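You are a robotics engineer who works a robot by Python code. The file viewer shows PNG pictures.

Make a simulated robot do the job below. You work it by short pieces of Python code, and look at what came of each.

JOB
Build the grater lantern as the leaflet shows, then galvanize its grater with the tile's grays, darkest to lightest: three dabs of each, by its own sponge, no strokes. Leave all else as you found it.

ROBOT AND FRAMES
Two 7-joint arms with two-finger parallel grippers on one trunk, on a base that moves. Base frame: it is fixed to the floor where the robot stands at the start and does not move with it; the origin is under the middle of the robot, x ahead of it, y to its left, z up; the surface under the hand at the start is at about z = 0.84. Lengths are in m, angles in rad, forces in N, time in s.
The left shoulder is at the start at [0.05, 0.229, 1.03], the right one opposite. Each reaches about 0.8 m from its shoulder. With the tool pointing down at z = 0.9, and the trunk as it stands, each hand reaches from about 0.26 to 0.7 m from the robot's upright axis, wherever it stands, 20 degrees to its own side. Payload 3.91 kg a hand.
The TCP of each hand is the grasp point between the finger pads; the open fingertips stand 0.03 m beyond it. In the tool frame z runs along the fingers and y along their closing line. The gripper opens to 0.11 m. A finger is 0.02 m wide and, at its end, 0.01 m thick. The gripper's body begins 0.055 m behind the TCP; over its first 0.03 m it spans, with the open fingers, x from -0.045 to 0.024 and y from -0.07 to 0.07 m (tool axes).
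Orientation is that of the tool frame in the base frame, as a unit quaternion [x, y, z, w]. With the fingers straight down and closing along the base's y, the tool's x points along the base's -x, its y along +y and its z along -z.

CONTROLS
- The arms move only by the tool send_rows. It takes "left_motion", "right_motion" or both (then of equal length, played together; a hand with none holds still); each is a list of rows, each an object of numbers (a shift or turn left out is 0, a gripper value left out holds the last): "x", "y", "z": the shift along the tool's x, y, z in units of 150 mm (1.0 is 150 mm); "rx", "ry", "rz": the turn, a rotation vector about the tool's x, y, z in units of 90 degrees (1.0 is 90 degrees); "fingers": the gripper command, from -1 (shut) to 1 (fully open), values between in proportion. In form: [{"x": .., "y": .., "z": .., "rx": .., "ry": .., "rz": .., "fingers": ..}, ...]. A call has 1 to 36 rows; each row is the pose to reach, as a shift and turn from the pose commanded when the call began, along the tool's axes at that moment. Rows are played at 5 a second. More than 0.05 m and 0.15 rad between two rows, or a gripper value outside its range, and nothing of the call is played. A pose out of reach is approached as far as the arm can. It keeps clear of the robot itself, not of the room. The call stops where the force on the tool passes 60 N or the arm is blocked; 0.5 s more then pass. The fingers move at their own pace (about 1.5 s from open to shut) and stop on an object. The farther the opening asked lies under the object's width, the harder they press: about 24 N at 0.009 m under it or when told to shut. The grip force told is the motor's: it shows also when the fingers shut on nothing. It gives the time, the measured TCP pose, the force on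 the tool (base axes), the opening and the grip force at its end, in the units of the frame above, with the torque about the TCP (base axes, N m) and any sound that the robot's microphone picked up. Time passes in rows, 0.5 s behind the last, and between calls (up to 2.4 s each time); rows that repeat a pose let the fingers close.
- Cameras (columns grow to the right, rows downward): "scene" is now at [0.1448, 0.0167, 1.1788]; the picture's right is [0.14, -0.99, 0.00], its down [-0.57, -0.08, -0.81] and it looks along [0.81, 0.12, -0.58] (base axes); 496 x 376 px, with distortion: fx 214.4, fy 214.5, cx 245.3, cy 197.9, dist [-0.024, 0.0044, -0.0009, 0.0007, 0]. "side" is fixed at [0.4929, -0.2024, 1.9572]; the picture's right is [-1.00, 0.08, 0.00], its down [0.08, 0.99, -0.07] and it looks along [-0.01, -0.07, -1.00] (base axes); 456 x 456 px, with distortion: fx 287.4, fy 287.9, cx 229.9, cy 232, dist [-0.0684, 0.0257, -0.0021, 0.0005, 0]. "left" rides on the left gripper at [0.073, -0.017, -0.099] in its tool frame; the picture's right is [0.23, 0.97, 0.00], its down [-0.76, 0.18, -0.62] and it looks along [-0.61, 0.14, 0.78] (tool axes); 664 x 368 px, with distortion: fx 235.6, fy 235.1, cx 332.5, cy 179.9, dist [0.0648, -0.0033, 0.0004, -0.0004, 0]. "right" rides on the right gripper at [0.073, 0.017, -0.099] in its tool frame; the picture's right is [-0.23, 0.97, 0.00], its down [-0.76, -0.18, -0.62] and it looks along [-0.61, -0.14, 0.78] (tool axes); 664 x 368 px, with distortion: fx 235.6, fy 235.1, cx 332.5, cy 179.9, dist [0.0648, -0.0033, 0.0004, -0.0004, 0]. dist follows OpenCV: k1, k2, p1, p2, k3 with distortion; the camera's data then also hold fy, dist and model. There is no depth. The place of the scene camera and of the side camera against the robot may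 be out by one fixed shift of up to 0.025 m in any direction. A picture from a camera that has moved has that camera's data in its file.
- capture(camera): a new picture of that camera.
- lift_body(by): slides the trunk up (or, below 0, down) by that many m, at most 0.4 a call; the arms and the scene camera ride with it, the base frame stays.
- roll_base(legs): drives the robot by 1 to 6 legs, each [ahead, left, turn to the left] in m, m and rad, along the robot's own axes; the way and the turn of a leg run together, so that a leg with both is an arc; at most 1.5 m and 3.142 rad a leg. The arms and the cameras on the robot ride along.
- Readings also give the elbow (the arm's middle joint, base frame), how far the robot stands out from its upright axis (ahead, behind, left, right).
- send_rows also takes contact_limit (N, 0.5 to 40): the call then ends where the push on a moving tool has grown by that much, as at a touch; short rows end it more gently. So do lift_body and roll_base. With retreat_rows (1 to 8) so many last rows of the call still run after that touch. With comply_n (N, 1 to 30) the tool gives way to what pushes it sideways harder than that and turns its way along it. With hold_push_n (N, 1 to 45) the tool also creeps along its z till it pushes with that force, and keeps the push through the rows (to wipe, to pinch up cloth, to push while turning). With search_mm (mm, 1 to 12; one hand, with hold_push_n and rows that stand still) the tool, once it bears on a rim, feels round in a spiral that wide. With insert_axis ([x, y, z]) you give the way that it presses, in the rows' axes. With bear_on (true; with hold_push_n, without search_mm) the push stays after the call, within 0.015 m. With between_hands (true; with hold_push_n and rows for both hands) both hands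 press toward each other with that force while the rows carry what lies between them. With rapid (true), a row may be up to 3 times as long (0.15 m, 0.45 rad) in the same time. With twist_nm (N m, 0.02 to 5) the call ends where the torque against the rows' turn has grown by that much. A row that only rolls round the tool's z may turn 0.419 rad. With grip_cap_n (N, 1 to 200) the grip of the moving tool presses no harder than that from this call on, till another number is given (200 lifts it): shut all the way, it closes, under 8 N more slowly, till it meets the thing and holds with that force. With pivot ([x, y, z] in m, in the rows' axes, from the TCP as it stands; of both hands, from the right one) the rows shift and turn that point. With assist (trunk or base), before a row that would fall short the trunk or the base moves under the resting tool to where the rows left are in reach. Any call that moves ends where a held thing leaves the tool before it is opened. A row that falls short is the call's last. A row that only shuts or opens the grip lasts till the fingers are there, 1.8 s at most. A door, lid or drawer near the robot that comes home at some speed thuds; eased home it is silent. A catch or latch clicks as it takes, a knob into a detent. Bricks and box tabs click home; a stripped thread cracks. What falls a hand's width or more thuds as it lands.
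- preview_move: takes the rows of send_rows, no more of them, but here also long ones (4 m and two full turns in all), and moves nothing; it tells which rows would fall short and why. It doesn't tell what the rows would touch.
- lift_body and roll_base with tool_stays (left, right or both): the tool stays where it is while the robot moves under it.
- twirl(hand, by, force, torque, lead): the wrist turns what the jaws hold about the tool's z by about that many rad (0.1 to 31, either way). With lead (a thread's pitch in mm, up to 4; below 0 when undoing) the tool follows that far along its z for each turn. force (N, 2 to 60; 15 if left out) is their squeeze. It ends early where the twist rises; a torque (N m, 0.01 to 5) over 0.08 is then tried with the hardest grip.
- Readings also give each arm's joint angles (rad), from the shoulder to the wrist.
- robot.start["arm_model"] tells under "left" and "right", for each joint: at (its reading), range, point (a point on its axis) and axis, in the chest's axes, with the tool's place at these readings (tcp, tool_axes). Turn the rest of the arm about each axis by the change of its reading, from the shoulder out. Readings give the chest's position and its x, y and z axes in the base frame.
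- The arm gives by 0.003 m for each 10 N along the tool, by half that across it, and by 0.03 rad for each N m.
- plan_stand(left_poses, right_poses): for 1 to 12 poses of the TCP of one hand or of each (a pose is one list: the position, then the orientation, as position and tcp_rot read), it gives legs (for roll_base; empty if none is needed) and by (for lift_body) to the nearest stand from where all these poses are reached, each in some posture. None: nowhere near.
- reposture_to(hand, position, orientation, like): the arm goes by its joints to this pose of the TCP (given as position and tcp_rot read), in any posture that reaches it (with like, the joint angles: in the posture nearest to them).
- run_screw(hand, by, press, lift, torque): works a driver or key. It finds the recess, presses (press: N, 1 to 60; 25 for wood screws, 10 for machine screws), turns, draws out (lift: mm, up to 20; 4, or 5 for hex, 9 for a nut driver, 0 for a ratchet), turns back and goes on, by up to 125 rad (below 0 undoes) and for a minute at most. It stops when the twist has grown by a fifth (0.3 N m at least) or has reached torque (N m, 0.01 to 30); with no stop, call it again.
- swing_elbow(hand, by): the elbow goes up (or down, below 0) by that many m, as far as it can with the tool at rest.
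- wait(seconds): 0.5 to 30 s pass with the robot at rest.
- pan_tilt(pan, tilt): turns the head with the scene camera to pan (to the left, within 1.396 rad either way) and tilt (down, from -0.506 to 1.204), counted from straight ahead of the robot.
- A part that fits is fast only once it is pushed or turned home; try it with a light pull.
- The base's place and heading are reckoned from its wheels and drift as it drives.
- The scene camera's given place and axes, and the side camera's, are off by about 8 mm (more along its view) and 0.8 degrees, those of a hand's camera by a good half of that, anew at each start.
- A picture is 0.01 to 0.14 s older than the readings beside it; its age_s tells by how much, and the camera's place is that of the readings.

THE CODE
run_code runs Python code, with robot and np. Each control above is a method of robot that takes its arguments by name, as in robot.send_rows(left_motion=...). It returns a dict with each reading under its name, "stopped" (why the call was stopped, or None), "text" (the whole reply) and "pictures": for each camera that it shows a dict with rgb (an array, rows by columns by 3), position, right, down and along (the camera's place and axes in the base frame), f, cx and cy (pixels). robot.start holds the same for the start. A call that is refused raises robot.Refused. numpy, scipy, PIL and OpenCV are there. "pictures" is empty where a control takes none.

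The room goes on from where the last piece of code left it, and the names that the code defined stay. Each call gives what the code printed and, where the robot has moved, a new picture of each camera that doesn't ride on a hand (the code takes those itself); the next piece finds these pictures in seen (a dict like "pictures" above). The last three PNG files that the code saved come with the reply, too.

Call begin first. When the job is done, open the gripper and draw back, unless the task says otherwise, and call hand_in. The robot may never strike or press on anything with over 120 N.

Request:
begin()

```text
The code runs in /workdir/runs/start0.
time: 0.0
left_position: [0.3225, 0.1425, 1.0892]
left_tcp_rot: [-0.001, 1.0, -0.001, 0.0]
left_wrist_force: [-0.1, -0.6, 0.8]
left_torque: [0.0, -0.03, -0.02]
left_opening: 0.1099
left_grasp_force: 0.0
left_joint angles: [1.988, 0.668, -1.182, 1.937, -0.977, 2.011, -1.667]
left_elbow: [0.2803, 0.4069, 1.1427]
right_position: [0.401, -0.1136, 1.1561]
right_tcp_rot: [0.001, 1.0, 0.001, 0.0]
right_wrist_force: [0.3, -0.3, -0.6]
right_torque: [-0.01, 0.02, -0.03]
right_opening: 0.1101
right_grasp_force: 0.0
right_joint angles: [2.236, 0.463, -1.468, 1.435, -0.986, 2.011, -2.0]
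right_elbow: [0.2736, -0.3488, 1.2085]
trunk travel left (down, up): [-0.25, 0.253]
robot x, y, heading: [-0.0019, -0.0001, 0.001]
stands out: [0.446, 0.295, 0.474, 0.414]
chest position: [0.0007, -0.0, 1.0305]
chest axes: [[1.0, 0.0, 0.0], [0.0, 1.0, 0.0], [0.0, 0.0, 1.0]]
head pan, tilt: [0.143, 0.62]
at 0 s; pictures: scene, side
```

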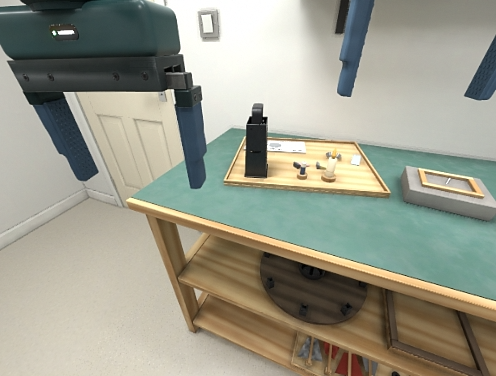

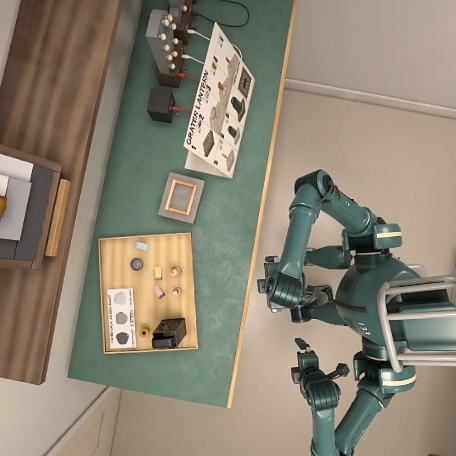

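```python
from PIL import Image
import cv2, json
print(robot.start.keys())
print(robot.start['arm_model'])
def sv(p,name,scale=2,crop=None):
    a=p['rgb'] if isinstance(p,dict) else p
    im=Image.fromarray(np.asarray(a).astype(np.uint8))
    if crop: im=im.crop(crop)
    im=im.resize((int(im.width*scale),int(im.height*scale)),Image.LANCZOS)
    im.save(name)
P=robot.start['pictures']
for k in P: print(k,{a:b for a,b in P[k].items() if a!='rgb'})
sv(P['side'],'a.png',5,(80,200,240,370))
sv(P['side'],'b.png',5,(130,0,280,230))
sv(P['scene'],'c.png',4,(200,80,496,240))
```

```text
dict_keys(['stopped', 'text', 'time', 'left_position', 'left_tcp_rot', 'left_wrist_force', 'left_torque', 'left_opening', 'left_grasp_force', 'left_joint angles', 'left_elbow', 'right_position', 'right_tcp_rot', 'right_wrist_force', 'right_torque', 'right_opening', 'right_grasp_force', 'right_joint angles', 'right_elbow', 'trunk travel left (down, up)', 'robot x, y, heading', 'stands out', 'chest position', 'chest axes', 'head pan, tilt', 'pictures', 'arm_model'])
{'left': {'at': [1.98863, 0.66759, -1.18176, 1.93662, -0.97808, 2.00992, -1.66644], 'range': [[-1.15192, 2.96706], [-0.40143, 2.56563], [-2.56563, 2.56563], [0.03491, 2.51327], [-2.86234, 2.86234], [-2.00713, 2.00713], [-3.00197, 3.00197]], 'point': [[0.05, 0.1646, 0.0], [0.05, 0.229, 0.0], [0.1167, 0.2866, 0.0296], [0.2799, 0.4064, 0.1104], [0.3044, 0.3264, 0.1614], [0.3225, 0.1428, 0.2485], [0.3225, 0.1427, 0.1935]], 'axis': [[0.0, -1.0, 0.0], [-0.4058, 0.0, 0.914], [-0.7177, -0.6191, -0.3186], [0.5901, -0.2978, -0.7504], [-0.0886, 0.9, -0.4268], [0.9952, 0.0976, -0.0007], [0.0005, 0.0019, 1.0]], 'slides': [False, False, False, False, False, False, False], 'tcp': [0.3224, 0.1424, 0.0585], 'tool_axes': [[-1.0, -0.0022, 0.0005], [-0.0022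, 1.0, -0.0018], [-0.0005, -0.0019, -1.0]]}, 'right': {'at': [2.23559, 0.46199, -1.4673, 1.43501, -0.98663, 2.00992, -2.00032], 'range': [[-1.15192, 2.96706], [-0.40143, 2.56563], [-2.56563, 2.56563], [0.03491, 2.51327], [-2.86234, 2.86234], [-2.00713, 2.00713], [-3.00197, 3.00197]], 'point': [[0.05, -0.1646, 0.0], [0.05, -0.229, 0.0], [0.1155, -0.2704, 0.0514], [0.2741, -0.3494, 0.1783], [0.3236, -0.2817, 0.2292], [0.4007, -0.1141, 0.3161], [0.4008, -0.114, 0.2611]], 'axis': [[0.0, -1.0, 0.0], [0.6169, 0.0, -0.7871], [0.7046, -0.4457, 0.5522], [-0.6498, -0.0924, 0.7545], [0.378, 0.8218, 0.4262], [-0.9085, 0.418, -0.0002], [0.0006, 0.001, -1.0]], 'slides': [False, False, False, False, False, False, False], 'tcp': [0.4008, -0.1139, 0.1261], 'tool_axes': [[-1.0, 0.0017, -0.0006], [0.0017, 1.0, 0.001], [0.0006, 0.001, -1.0]]}}
scene {'position': array([0.1448, 0.0167, 1.1788]), 'right': array([ 0.1429, -0.9897,  0.    ]), 'down': array([-0.5745, -0.0829, -0.8143]), 'along': array([ 0.8059,  0.1164, -0.5805]), 'f': 214.4, 'cx': 245.3, 'cy': 197.9, 'fy': 214.5, 'dist': array([-0.024 ,  0.0044, -0.0009,  0.0007,  0.    ]), 'model': 'radial', 'age_s': 0.031}
right {'position': array([ 0.3284, -0.0953,  1.255 ]), 'right': array([2.285e-01, 9.736e-01, 4.000e-04]), 'down': array([ 0.7619, -0.179 ,  0.6225]), 'along': array([ 0.6061, -0.1419, -0.7826]), 'f': 235.6, 'cx': 332.5, 'cy': 179.9, 'fy': 235.1, 'dist': array([ 0.0648, -0.0033,  0.0004, -0.0004,  0.    ]), 'model': 'radial', 'age_s': 0.028}
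left {'position': array([0.2489, 0.125 , 1.1868]), 'right': array([-0.2282,  0.9735, -0.0012]), 'down': array([0.7621, 0.1795, 0.6221]), 'along': array([ 0.6058,  0.1411, -0.783 ]), 'f': 235.6, 'cx': 332.5, 'cy': 179.9, 'fy': 235.1, 'dist': array([ 0.0648, -0.0033,  0.0004, -0.0004,  0.    ]), 'model': 'radial', 'age_s': 0.031}
side {'position': array([ 0.4929, -0.2024,  1.9572]), 'right': array([-0.997 ,  0.0773,  0.    ]), 'down': array([ 0.0771,  0.9946, -0.069 ]), 'along': array([-0.0053, -0.0688, -0.9976]), 'f': 287.4, 'cx': 229.9, 'cy': 232.0, 'fy': 287.9, 'dist': array([-0.0684,  0.0257, -0.0021,  0.0005,  0.    ]), 'model': 'radial', 'age_s': 0.052}
at 0 s; pictures: a.png, b.png, c.png
```

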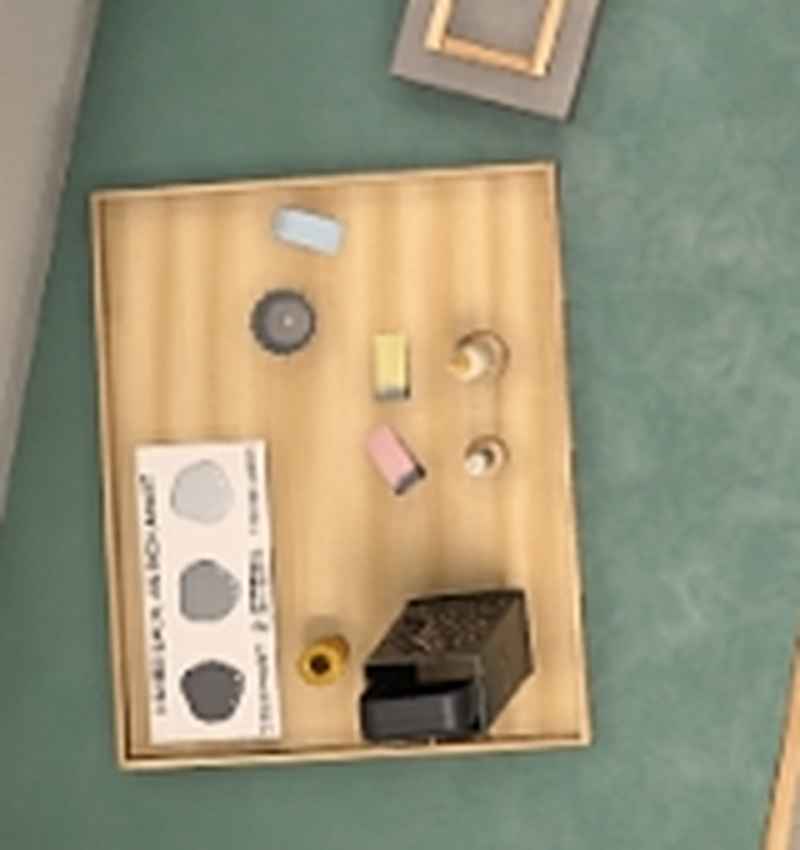

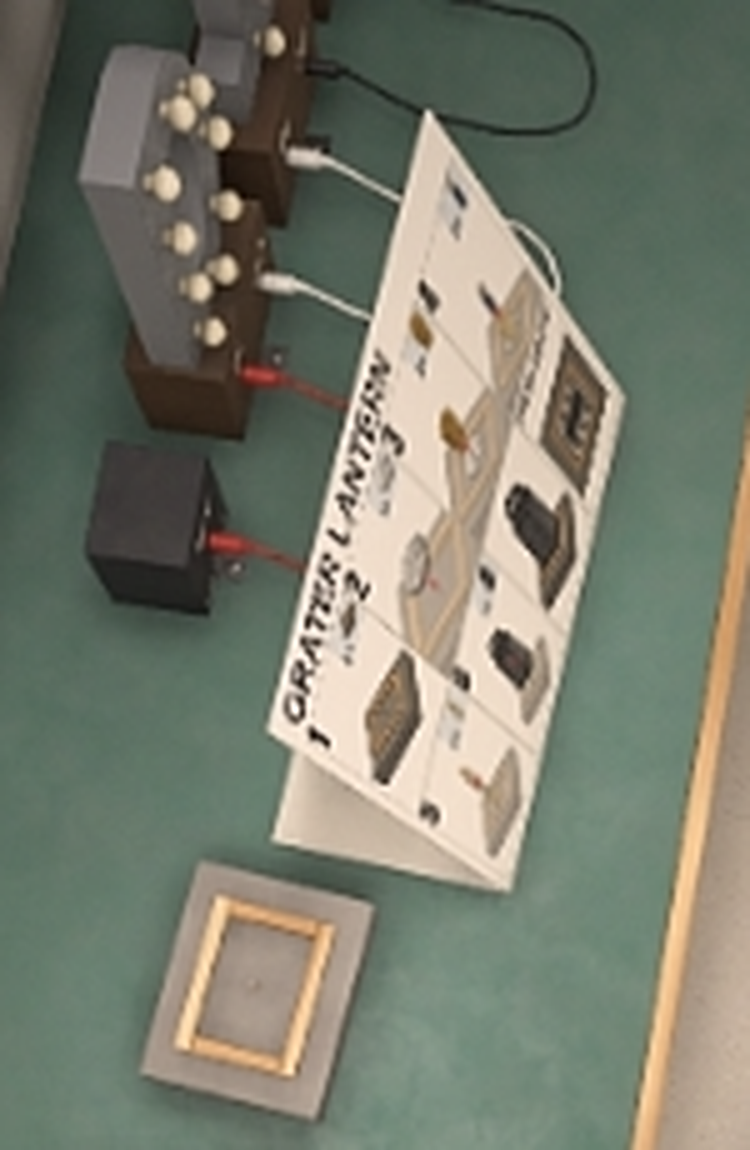

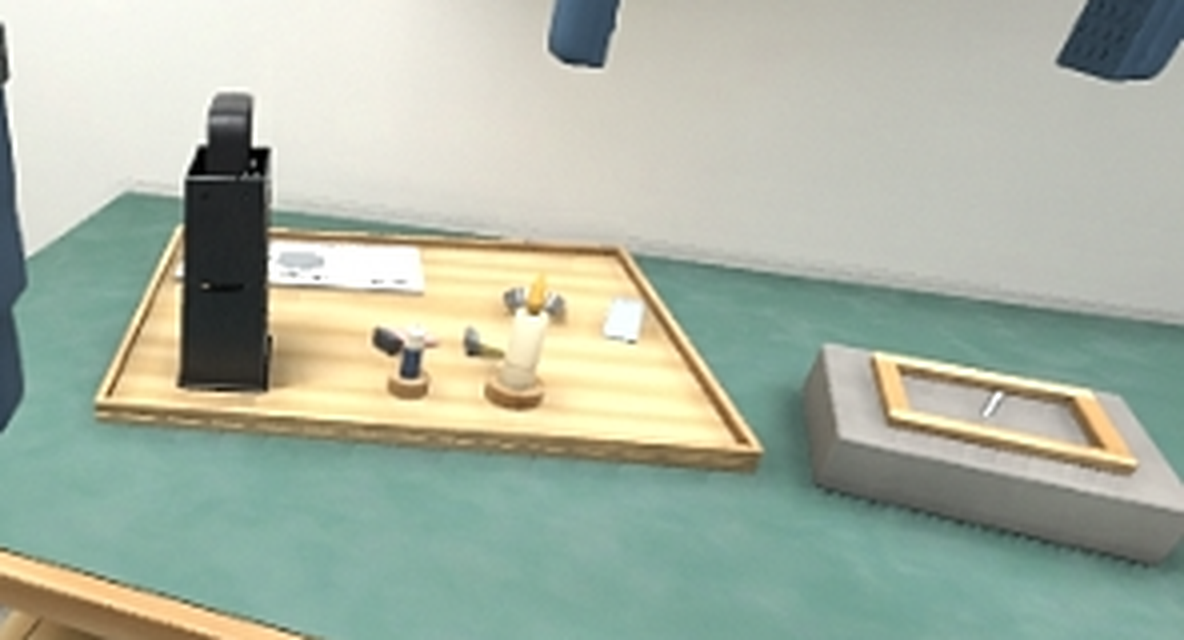

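```python
from scipy.spatial.transform import Rotation as Rot
def Kd(p):
    return np.array([[p['f'],0,p['cx']],[0,p.get('fy',p['f']),p['cy']],[0,0,1.]]),np.array(p.get('dist',[0]*5),float)
def ray(p,u,v):
    K,d=Kd(p)
    q=cv2.undistortPointsIter(np.array([[[u,v]]],float),K,d,None,None,(3,100,1e-9))[0,0]
    r=q[0]*np.array(p['right'])+q[1]*np.array(p['down'])+np.array(p['along'])
    return np.array(p['position']),r/np.linalg.norm(r)
def onz(p,u,v,z):
    o,r=ray(p,u,v); return o+r*(z-o[2])/r[2]
def proj(p,X):
    X=np.atleast_2d(np.array(X,float))-np.array(p['position'])
    R=np.array([p['right'],p['down'],p['along']])
    K,d=Kd(p)
    return cv2.projectPoints((X@R.T),np.zeros(3),np.zeros(3),K,d)[0][:,0,:]
def tri(obs):
    A=np.zeros((3,3));b=np.zeros(3)
    rs=[ray(p,u,v) for p,u,v in obs]
    for o,r in rs:
        M=np.eye(3)-np.outer(r,r);A+=M;b+=M@o
    X=np.linalg.solve(A,b)
    return X,[round(float(np.linalg.norm(np.cross(X-o,r))),4) for o,r in rs]
np.set_printoptions(precision=4,suppress=True,linewidth=150)
S=P['side']
for n,(u,v,z) in dict(edge1=(230,406,.84),edge2=(295,0,.84),slab=(181,197,.88),leafL=(232,178,.84),leafR=(255,80,.84),leafTL=(184,147,1.05),candle=(177,271,.85),tile=(122,319,.85),grater=(172,330,.85)).items():
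    print(n,onz(S,u,v,z))
r=robot.pan_tilt(pan=-0.85,tilt=0.35)
print(r['text'])
c=robot.capture(camera='scene')
print(c['text'])
sv(c['pictures']['scene'],'a.png',2.5)
```

```text
edge1 [0.5384 0.3867 0.84  ]
edge2 [ 0.1334 -1.2456  0.84  ]
slab [ 0.6621 -0.4236  0.88  ]
leafL [ 0.4622 -0.4917  0.84  ]
leafR [ 0.336  -0.8941  0.84  ]
leafTL [ 0.6156 -0.552   1.05  ]
candle [ 0.7013 -0.1449  0.85  ]
tile [0.9267 0.0235 0.85  ]
grater [0.7364 0.0777 0.85  ]
time: 1.7
left_position: [0.3225, 0.1425, 1.0892]
left_tcp_rot: [-0.001, 1.0, -0.001, 0.0]
left_wrist_force: [0.2, 0.1, 0.2]
left_torque: [0.0, 0.04, -0.01]
left_opening: 0.1099
left_grasp_force: 0.0
left_joint angles: [1.988, 0.668, -1.182, 1.937, -0.977, 2.011, -1.667]
left_elbow: [0.2803, 0.4069, 1.1427]
right_position: [0.401, -0.1136, 1.1561]
right_tcp_rot: [0.001, 1.0, 0.001, 0.0]
right_wrist_force: [0.0, 0.6, 0.2]
right_torque: [-0.02, -0.02, -0.02]
right_opening: 0.1101
right_grasp_force: 0.0
right_joint angles: [2.236, 0.463, -1.468, 1.435, -0.986, 2.011, -2.0]
right_elbow: [0.2736, -0.3488, 1.2085]
trunk travel left (down, up): [-0.25, 0.253]
robot x, y, heading: [-0.0019, -0.0001, 0.001]
stands out: [0.446, 0.295, 0.474, 0.414]
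chest position: [0.0007, -0.0, 1.0305]
chest axes: [[1.0, 0.0, 0.0], [0.0, 1.0, 0.0], [0.0, 0.0, 1.0]]
head pan, tilt: [-0.85, 0.351]
taken
at 2 s; pictures: scene, side, a.png
```

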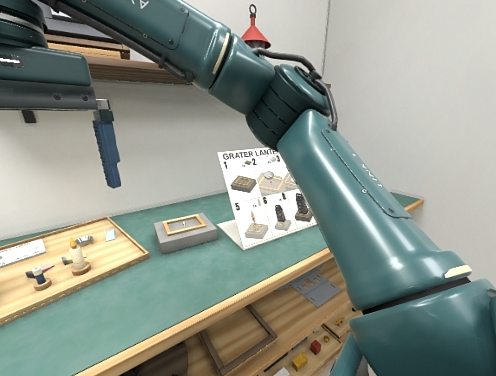

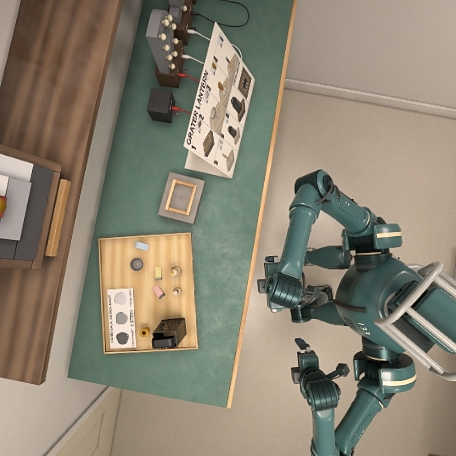

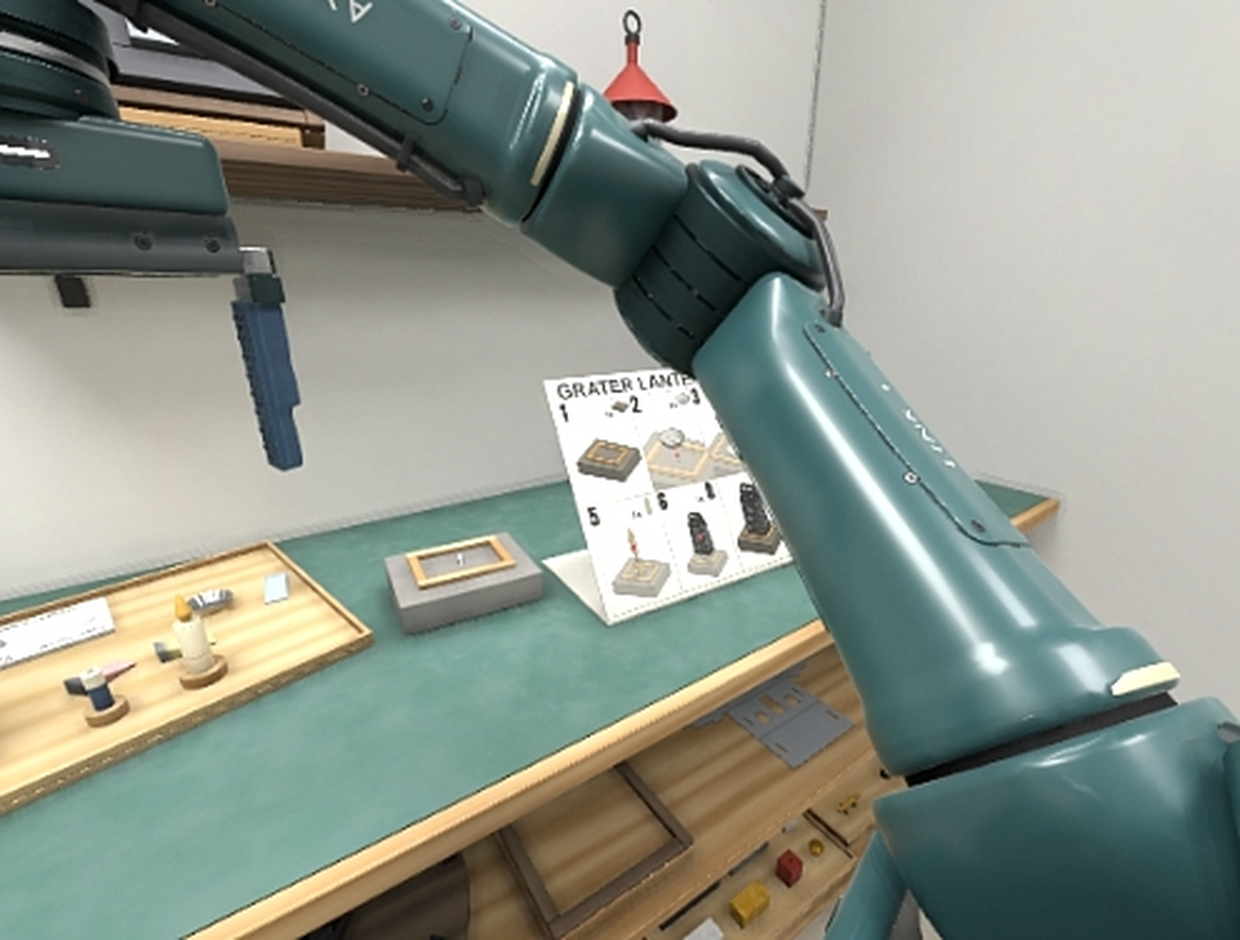

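```python
from scipy.spatial.transform import Slerp
ST=dict(r)
def upd(r):
    for k,v in r.items():
        if k not in('pictures',): ST[k]=v
    return r
def pose(h):
    return np.array(ST[h+'_position'],float),Rot.from_quat(ST[h+'_tcp_rot'])
def brief(r,h):
    s=f"t={r.get('time')} stop={r.get('stopped')} pos={r[h+'_position']} q={r[h+'_tcp_rot']} F={r[h+'_wrist_force']} T={r[h+'_torque']} op={r[h+'_opening']} g={r[h+'_grasp_force']}"
    std=('time','left_','right_','trunk travel','robot x','stands out','chest','head pan')
    ex=[l for l in r['text'].split('\n') if not l.startswith(std)]
    print(s,*ex)
def Rd(yaw=0,pitch=0,roll=0):
    # tool down, yaw about base z (deg); pitch>0 tilts the fingers forward (to the yawed +x)
    return Rot.from_euler('z',yaw,degrees=True)*Rot.from_euler('x',roll,degrees=True)*Rot.from_euler('y',-pitch,degrees=True)*Rot.from_quat([0,1,0,0])
def mkrows(h,wps,step=0.04,astep=0.12,start=None):
    p0,R0=start or pose(h); rows=[]; pp,Rp=p0,R0
    for w in wps:
        p=np.array(w[0],float); R=w[1] if len(w)>1 and w[1] is not None else Rp
        d=np.linalg.norm(p-pp); rv=(Rp.inv()*R).as_rotvec(); a=np.linalg.norm(rv)
        n=max(1,int(np.ceil(max(d/step,a/astep))))
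        for i in range(1,n+1):
            pi=pp+(p-pp)*i/n; Ri=Rp*Rot.from_rotvec(rv*i/n)
            s=R0.inv().apply(pi-p0)/0.15; t=(R0.inv()*Ri).as_rotvec()/(np.pi/2)
            rows.append(dict(x=float(s[0]),y=float(s[1]),z=float(s[2]),rx=float(t[0]),ry=float(t[1]),rz=float(t[2])))
        pp,Rp=p,R
    return rows
def prev(h,wps,**k):
    rows=mkrows(h,wps,**k)
    r=robot.preview_move(**{h+'_motion':rows[:36]}); print(len(rows),r['text']); return r
def go(h,wps,step=0.04,astep=0.12,hold=0,quiet=False,**k):
    rows=mkrows(h,wps,step,astep)
    rows+= [dict(rows[-1]) for _ in range(hold)]
    assert len(rows)<=36,len(rows)
    r=upd(robot.send_rows(**{h+'_motion':rows},**k))
    if not quiet: brief(r,h)
    return r
def grip(h,op,n=1,**k):
    f=float(np.clip(op/0.11*2-1,-1,1))
    r=upd(robot.send_rows(**{h+'_motion':[dict(fingers=f)]*n},**k)); brief(r,h); return r
def cap(c):
    r=robot.capture(camera=c); return r['pictures'][c]
prev('right',[([0.33,-0.40,1.14],Rd(-15,10)),([0.30,-0.655,1.02],Rd(-12,15))])
```

```text
16 right hand would fall short: row 8, 9, 10, 11, 12, 13, 14, 15, 16 (row 8: joint 1, 6 at its end (1 is at the shoulder); short by 0.008 m and 0.0 rad; another posture of the arm reaches the last pose; with assist the robot looks for a place from which the rows are in reach)
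at 2 s; pictures: scene, side
```

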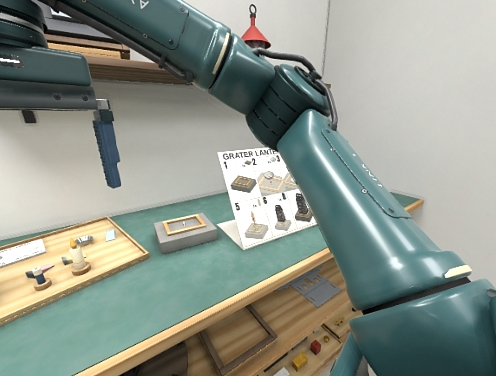

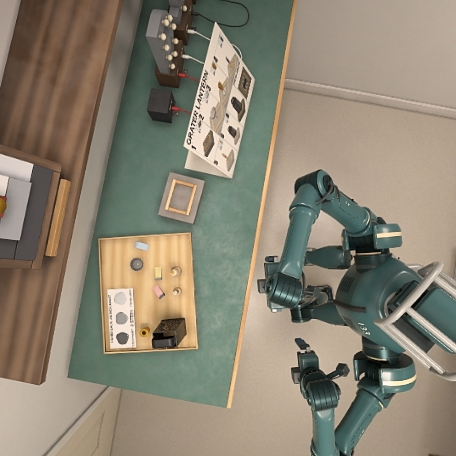

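```python
for yaw,pit,p in [(-25,30,[0.31,-0.63,1.03]),(-35,35,[0.32,-0.60,1.03]),(-20,40,[0.32,-0.64,1.03]),(-45,30,[0.33,-0.57,1.03])]:
    prev('right',[([0.38,-0.35,1.13],Rd(yaw,pit)),(p,Rd(yaw,pit))])
```

```text
14 every row is in reach
15 every row is in reach
15 right hand would fall short: row 15 (row 15: joint 7 at its end (1 is at the shoulder); short by 0.005 m and 0.0 rad; another posture of the arm reaches the last pose; with assist the robot looks for a place from which the rows are in reach)
15 every row is in reach
at 2 s; pictures: scene, side
```

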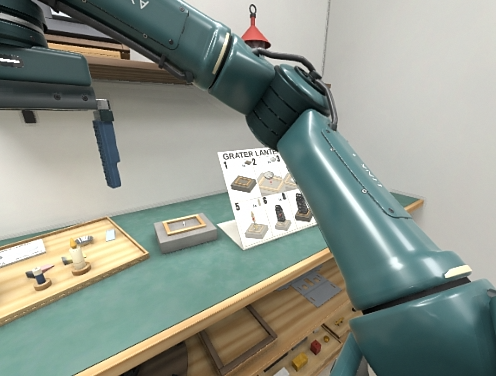

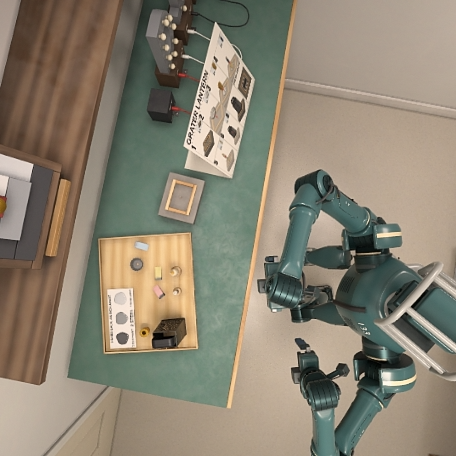

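```python
go('right',[([0.36,-0.35,1.13],Rd(-25,30)),([0.31,-0.63,1.03],Rd(-25,30))])
L1=cap('right'); sv(L1,'a.png',2.4)
```

```text
t=5.1 stop=None pos=[0.3094, -0.6304, 1.0303] q=[0.209, 0.943, -0.057, 0.252] F=[0.1, 0.7, 1.4] T=[0.01, 0.02, 0.02] op=0.1101 g=0.0 right joints allow a turn about the tool's z of: [5.934, 0.0]
at 5 s; pictures: scene, side, a.png
```

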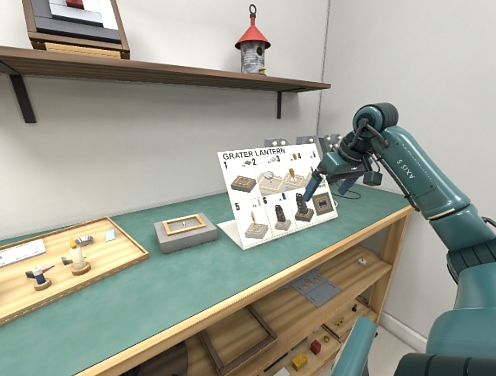

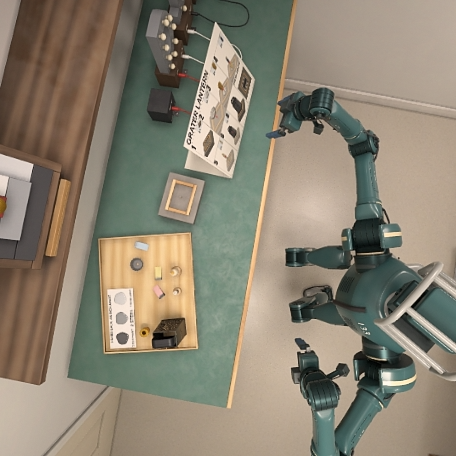

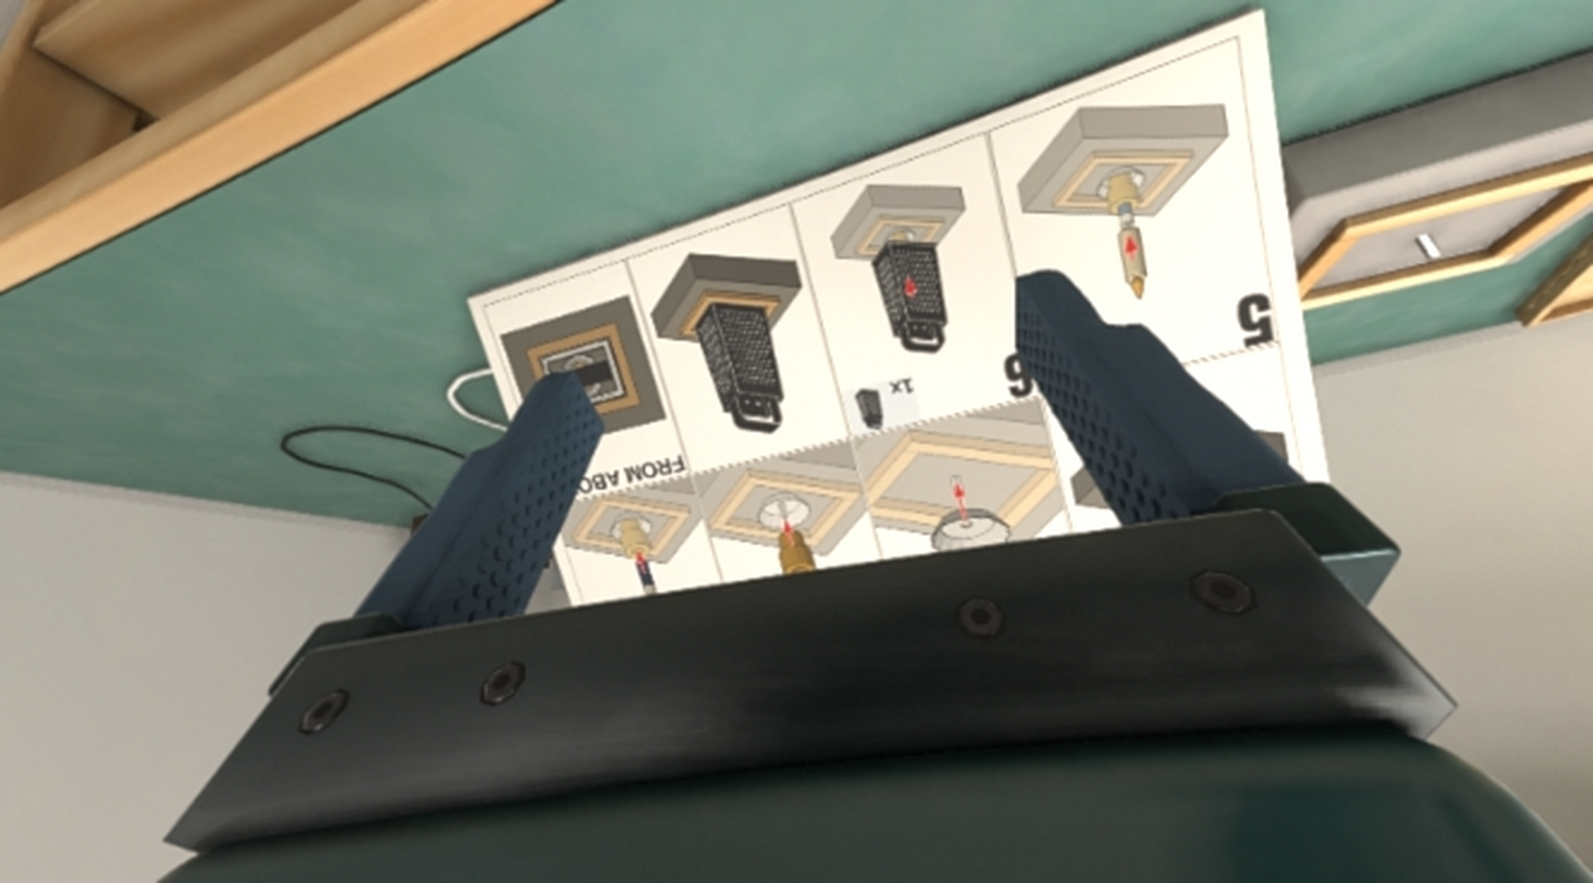

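```python
def svr(p,name,scale=2.4,crop=None):
    a=np.asarray(p['rgb'])
    if crop: a=a[crop[1]:crop[3],crop[0]:crop[2]]
    sv(a[::-1,::-1].copy(),name,scale)
svr(L1,'a.png',4.5,(180,0,560,260))
go('right',[([0.37,-0.62,1.13],Rd(-25,42))])
L2=cap('right'); svr(L2,'b.png',2.4)
```

```text
t=6.1 stop=None pos=[0.3712, -0.62, 1.1288] q=[0.202, 0.912, -0.077, 0.348] F=[-0.2, -0.8, 0.7] T=[-0.01, 0.02, 0.0] op=0.1101 g=0.0 right joints allow a turn about the tool's z of: [5.76, 0.0]
at 6 s; pictures: scene, side, a.png, b.png
```

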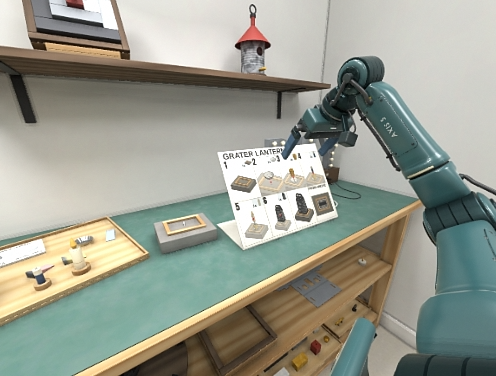

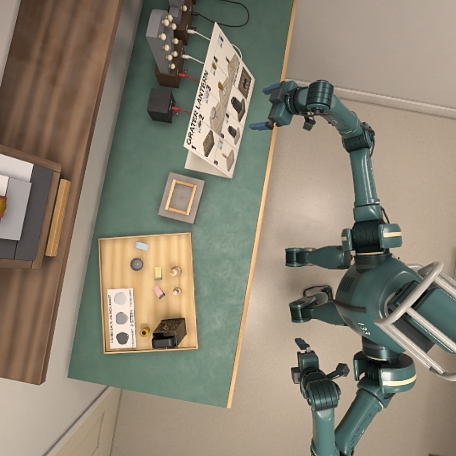

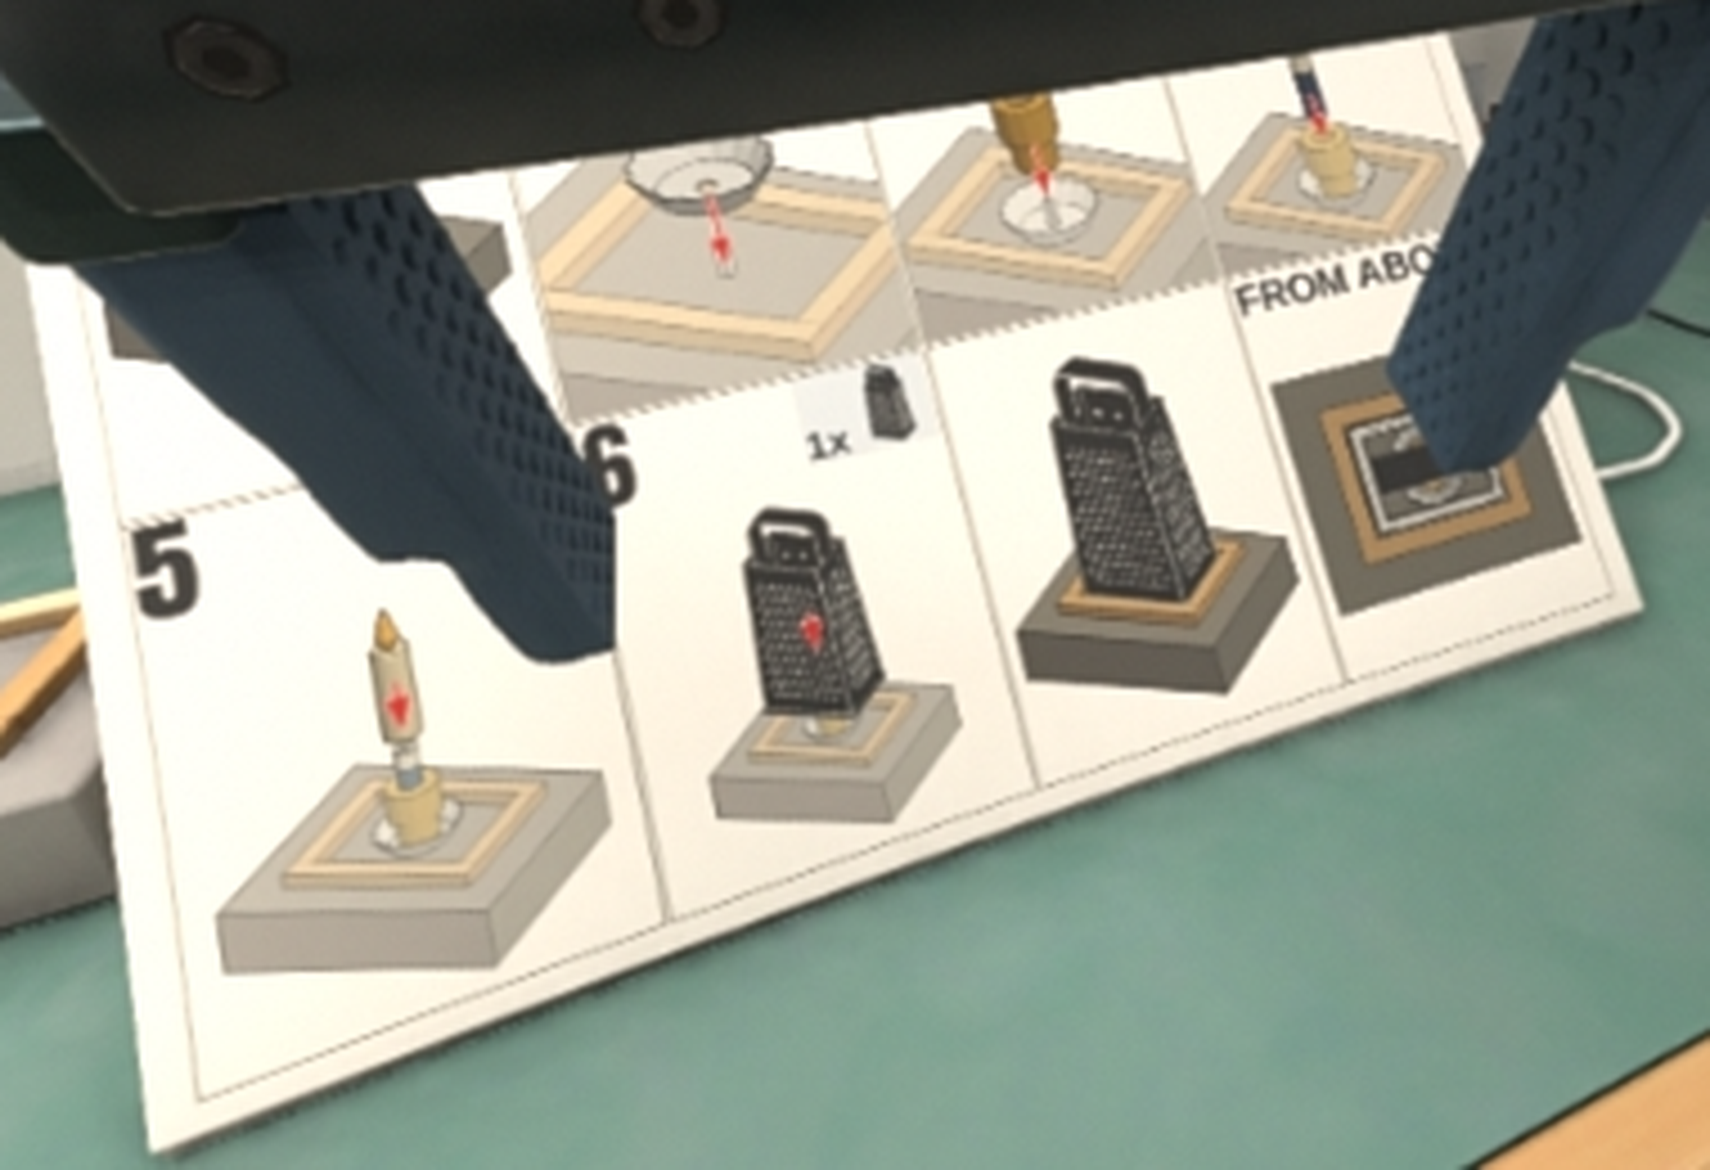

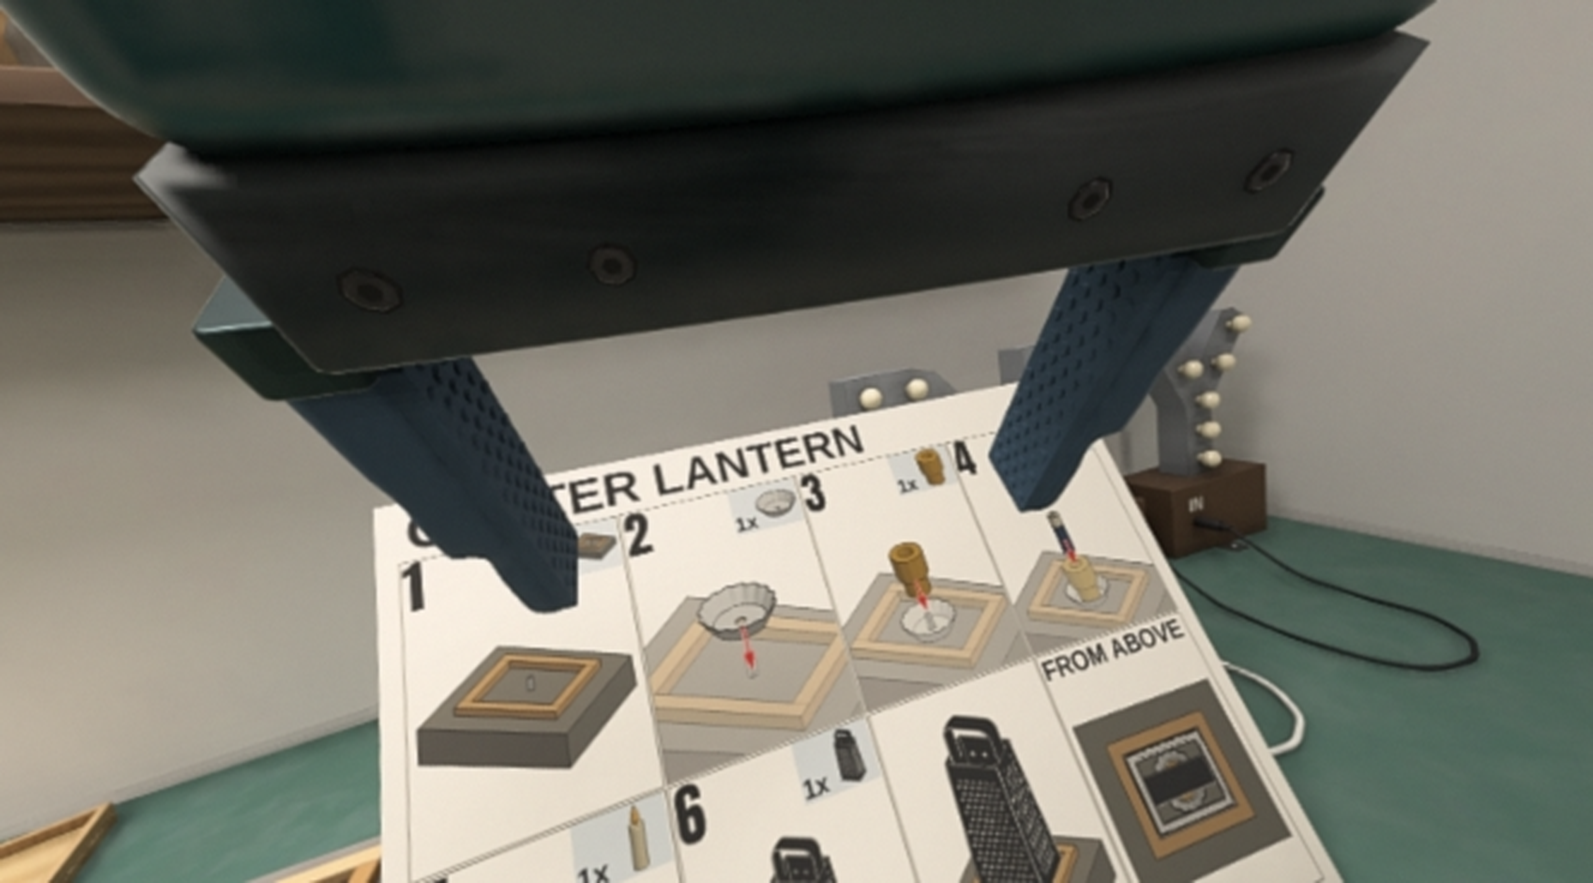

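```python
def ur(x,y,s=2.4,crop=(0,0,664,368)):
    # displayed (rotated) px -> raw px
    return crop[2]-1-((x+0.5)/s-0.5), crop[3]-1-((y+0.5)/s-0.5)
c1=(180,0,560,260)
print(tri([(L1,*ur(1237,283,4.5,c1)),(L2,*ur(1042,660))]))
print(tri([(L1,*ur(572,422,4.5,c1)),(L2,*ur(670,787))]))
print(tri([(L1,*ur(925,345,4.5,c1)),(L2,*ur(868,715))]))
print(onz(L1,*ur(152,1152,4.5,c1),0.84),onz(L1,*ur(1643,608,4.5,c1),0.84))
sc=seen['scene']
print(tri([(sc,218,152),(L2,*ur(374,508))]))
svr(L2,'a.png',7,(150,60,410,200))
```

```text
(array([ 0.4468, -0.8083,  0.9641]), [0.0002, 0.0002])
(array([ 0.5054, -0.6139,  0.9689]), [0.0, 0.0])
(array([ 0.4774, -0.7082,  0.9675]), [0.0001, 0.0001])
[ 0.4857 -0.4861  0.84  ] [ 0.3549 -0.8977  0.84  ]
(array([ 0.6098, -0.5352,  1.1129]), [0.0054, 0.0054])
at 6 s; pictures: a.png
```

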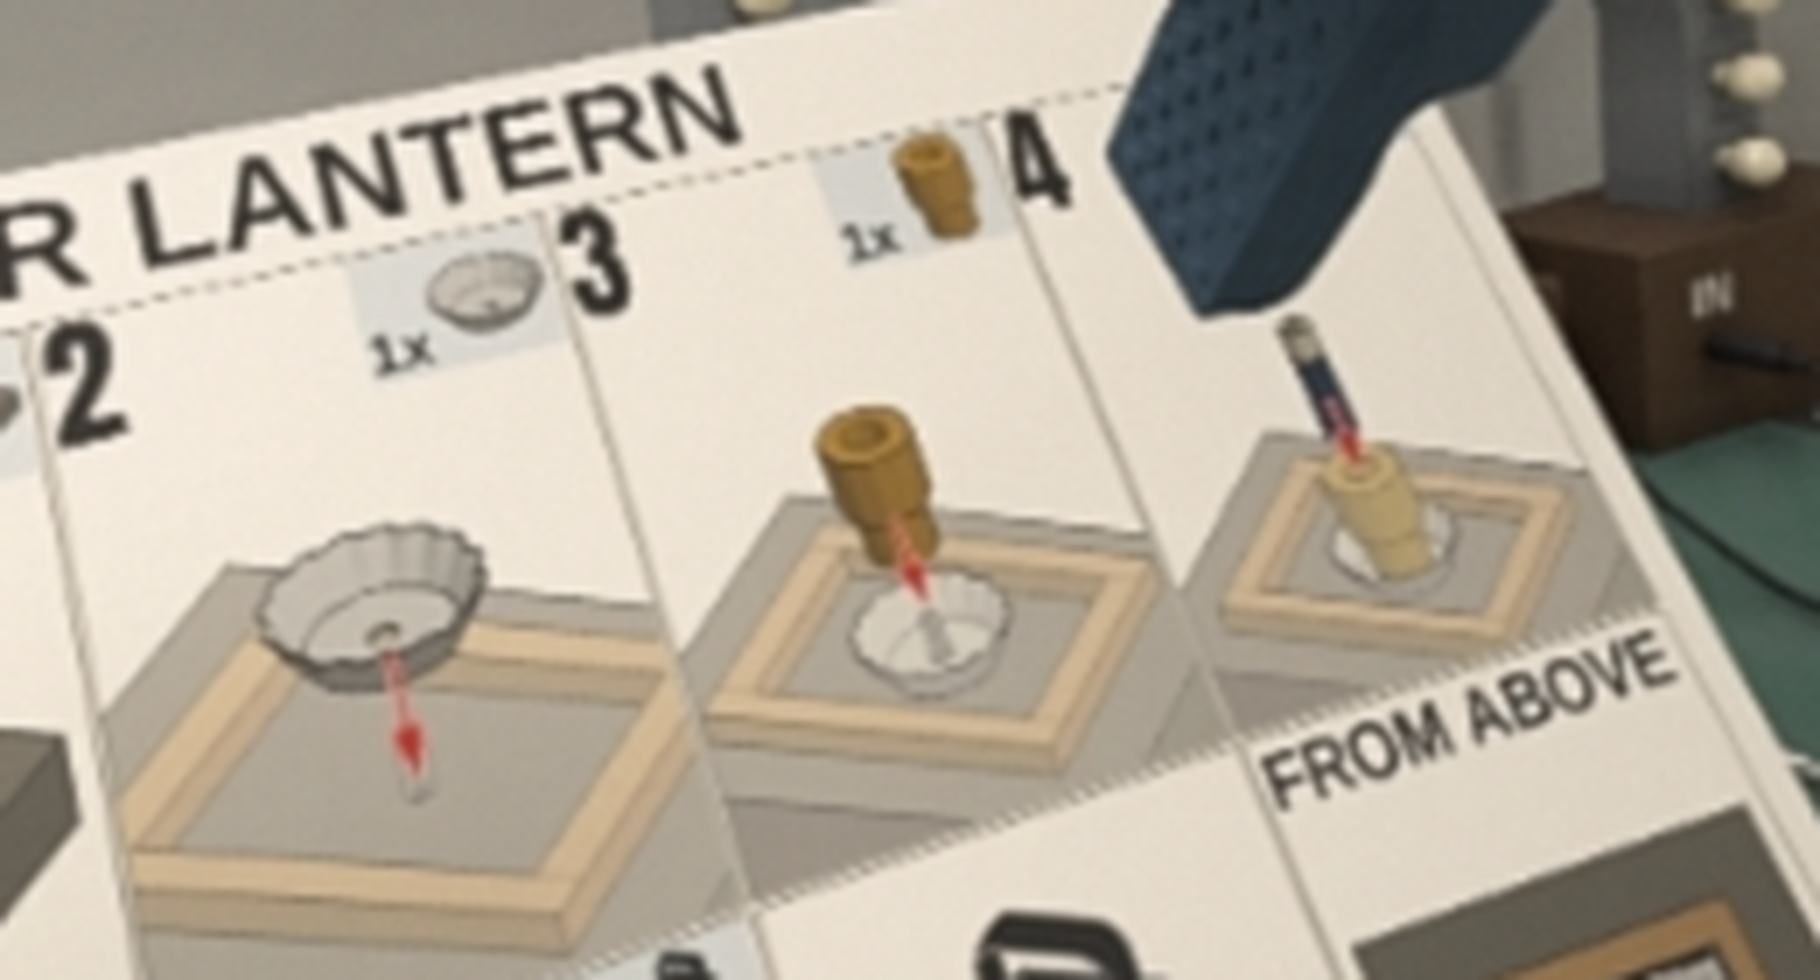

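```python
w=[([0.39,-0.77,1.09],Rd(-35,40))]
r=prev('right',w)
if 'every row' in r['text']:
    go('right',w)
    L3=cap('right'); svr(L3,'a.png',4.5,(150,0,520,250))
```

```text
4 right hand would fall short: row 3, 4 (row 3: joint 1, 7 at its end (1 is at the shoulder); short by 0.03 m and 0.035 rad; another posture of the arm reaches the last pose; with assist the robot looks for a place from which the rows are in reach)
at 6 s; pictures: scene, side
```

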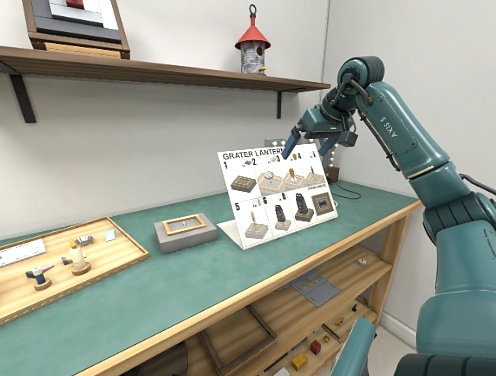

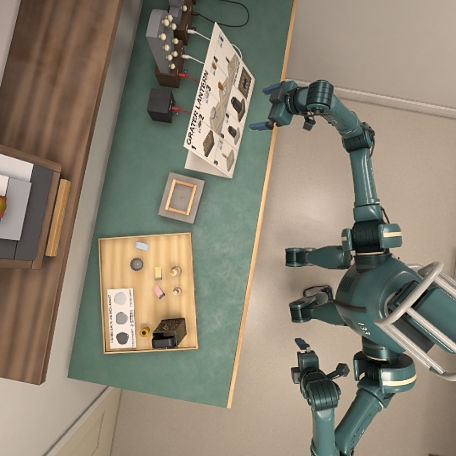

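```python
w=[([0.395,-0.76,1.09],Rd(-52,42))]
r=prev('right',w)
if 'every row' in r['text']:
    go('right',w)
    L3=cap('right'); svr(L3,'a.png',4.5,(150,0,520,250))
```

```text
4 every row is in reach
t=7.4 stop=None pos=[0.3961, -0.76, 1.0926] q=[0.41, 0.838, -0.157, 0.325] F=[0.2, 0.4, 0.7] T=[-0.01, 0.0, 0.01] op=0.1101 g=0.0 right joints allow a turn about the tool's z of: [5.76, -0.175]
at 7 s; pictures: scene, side, a.png
```

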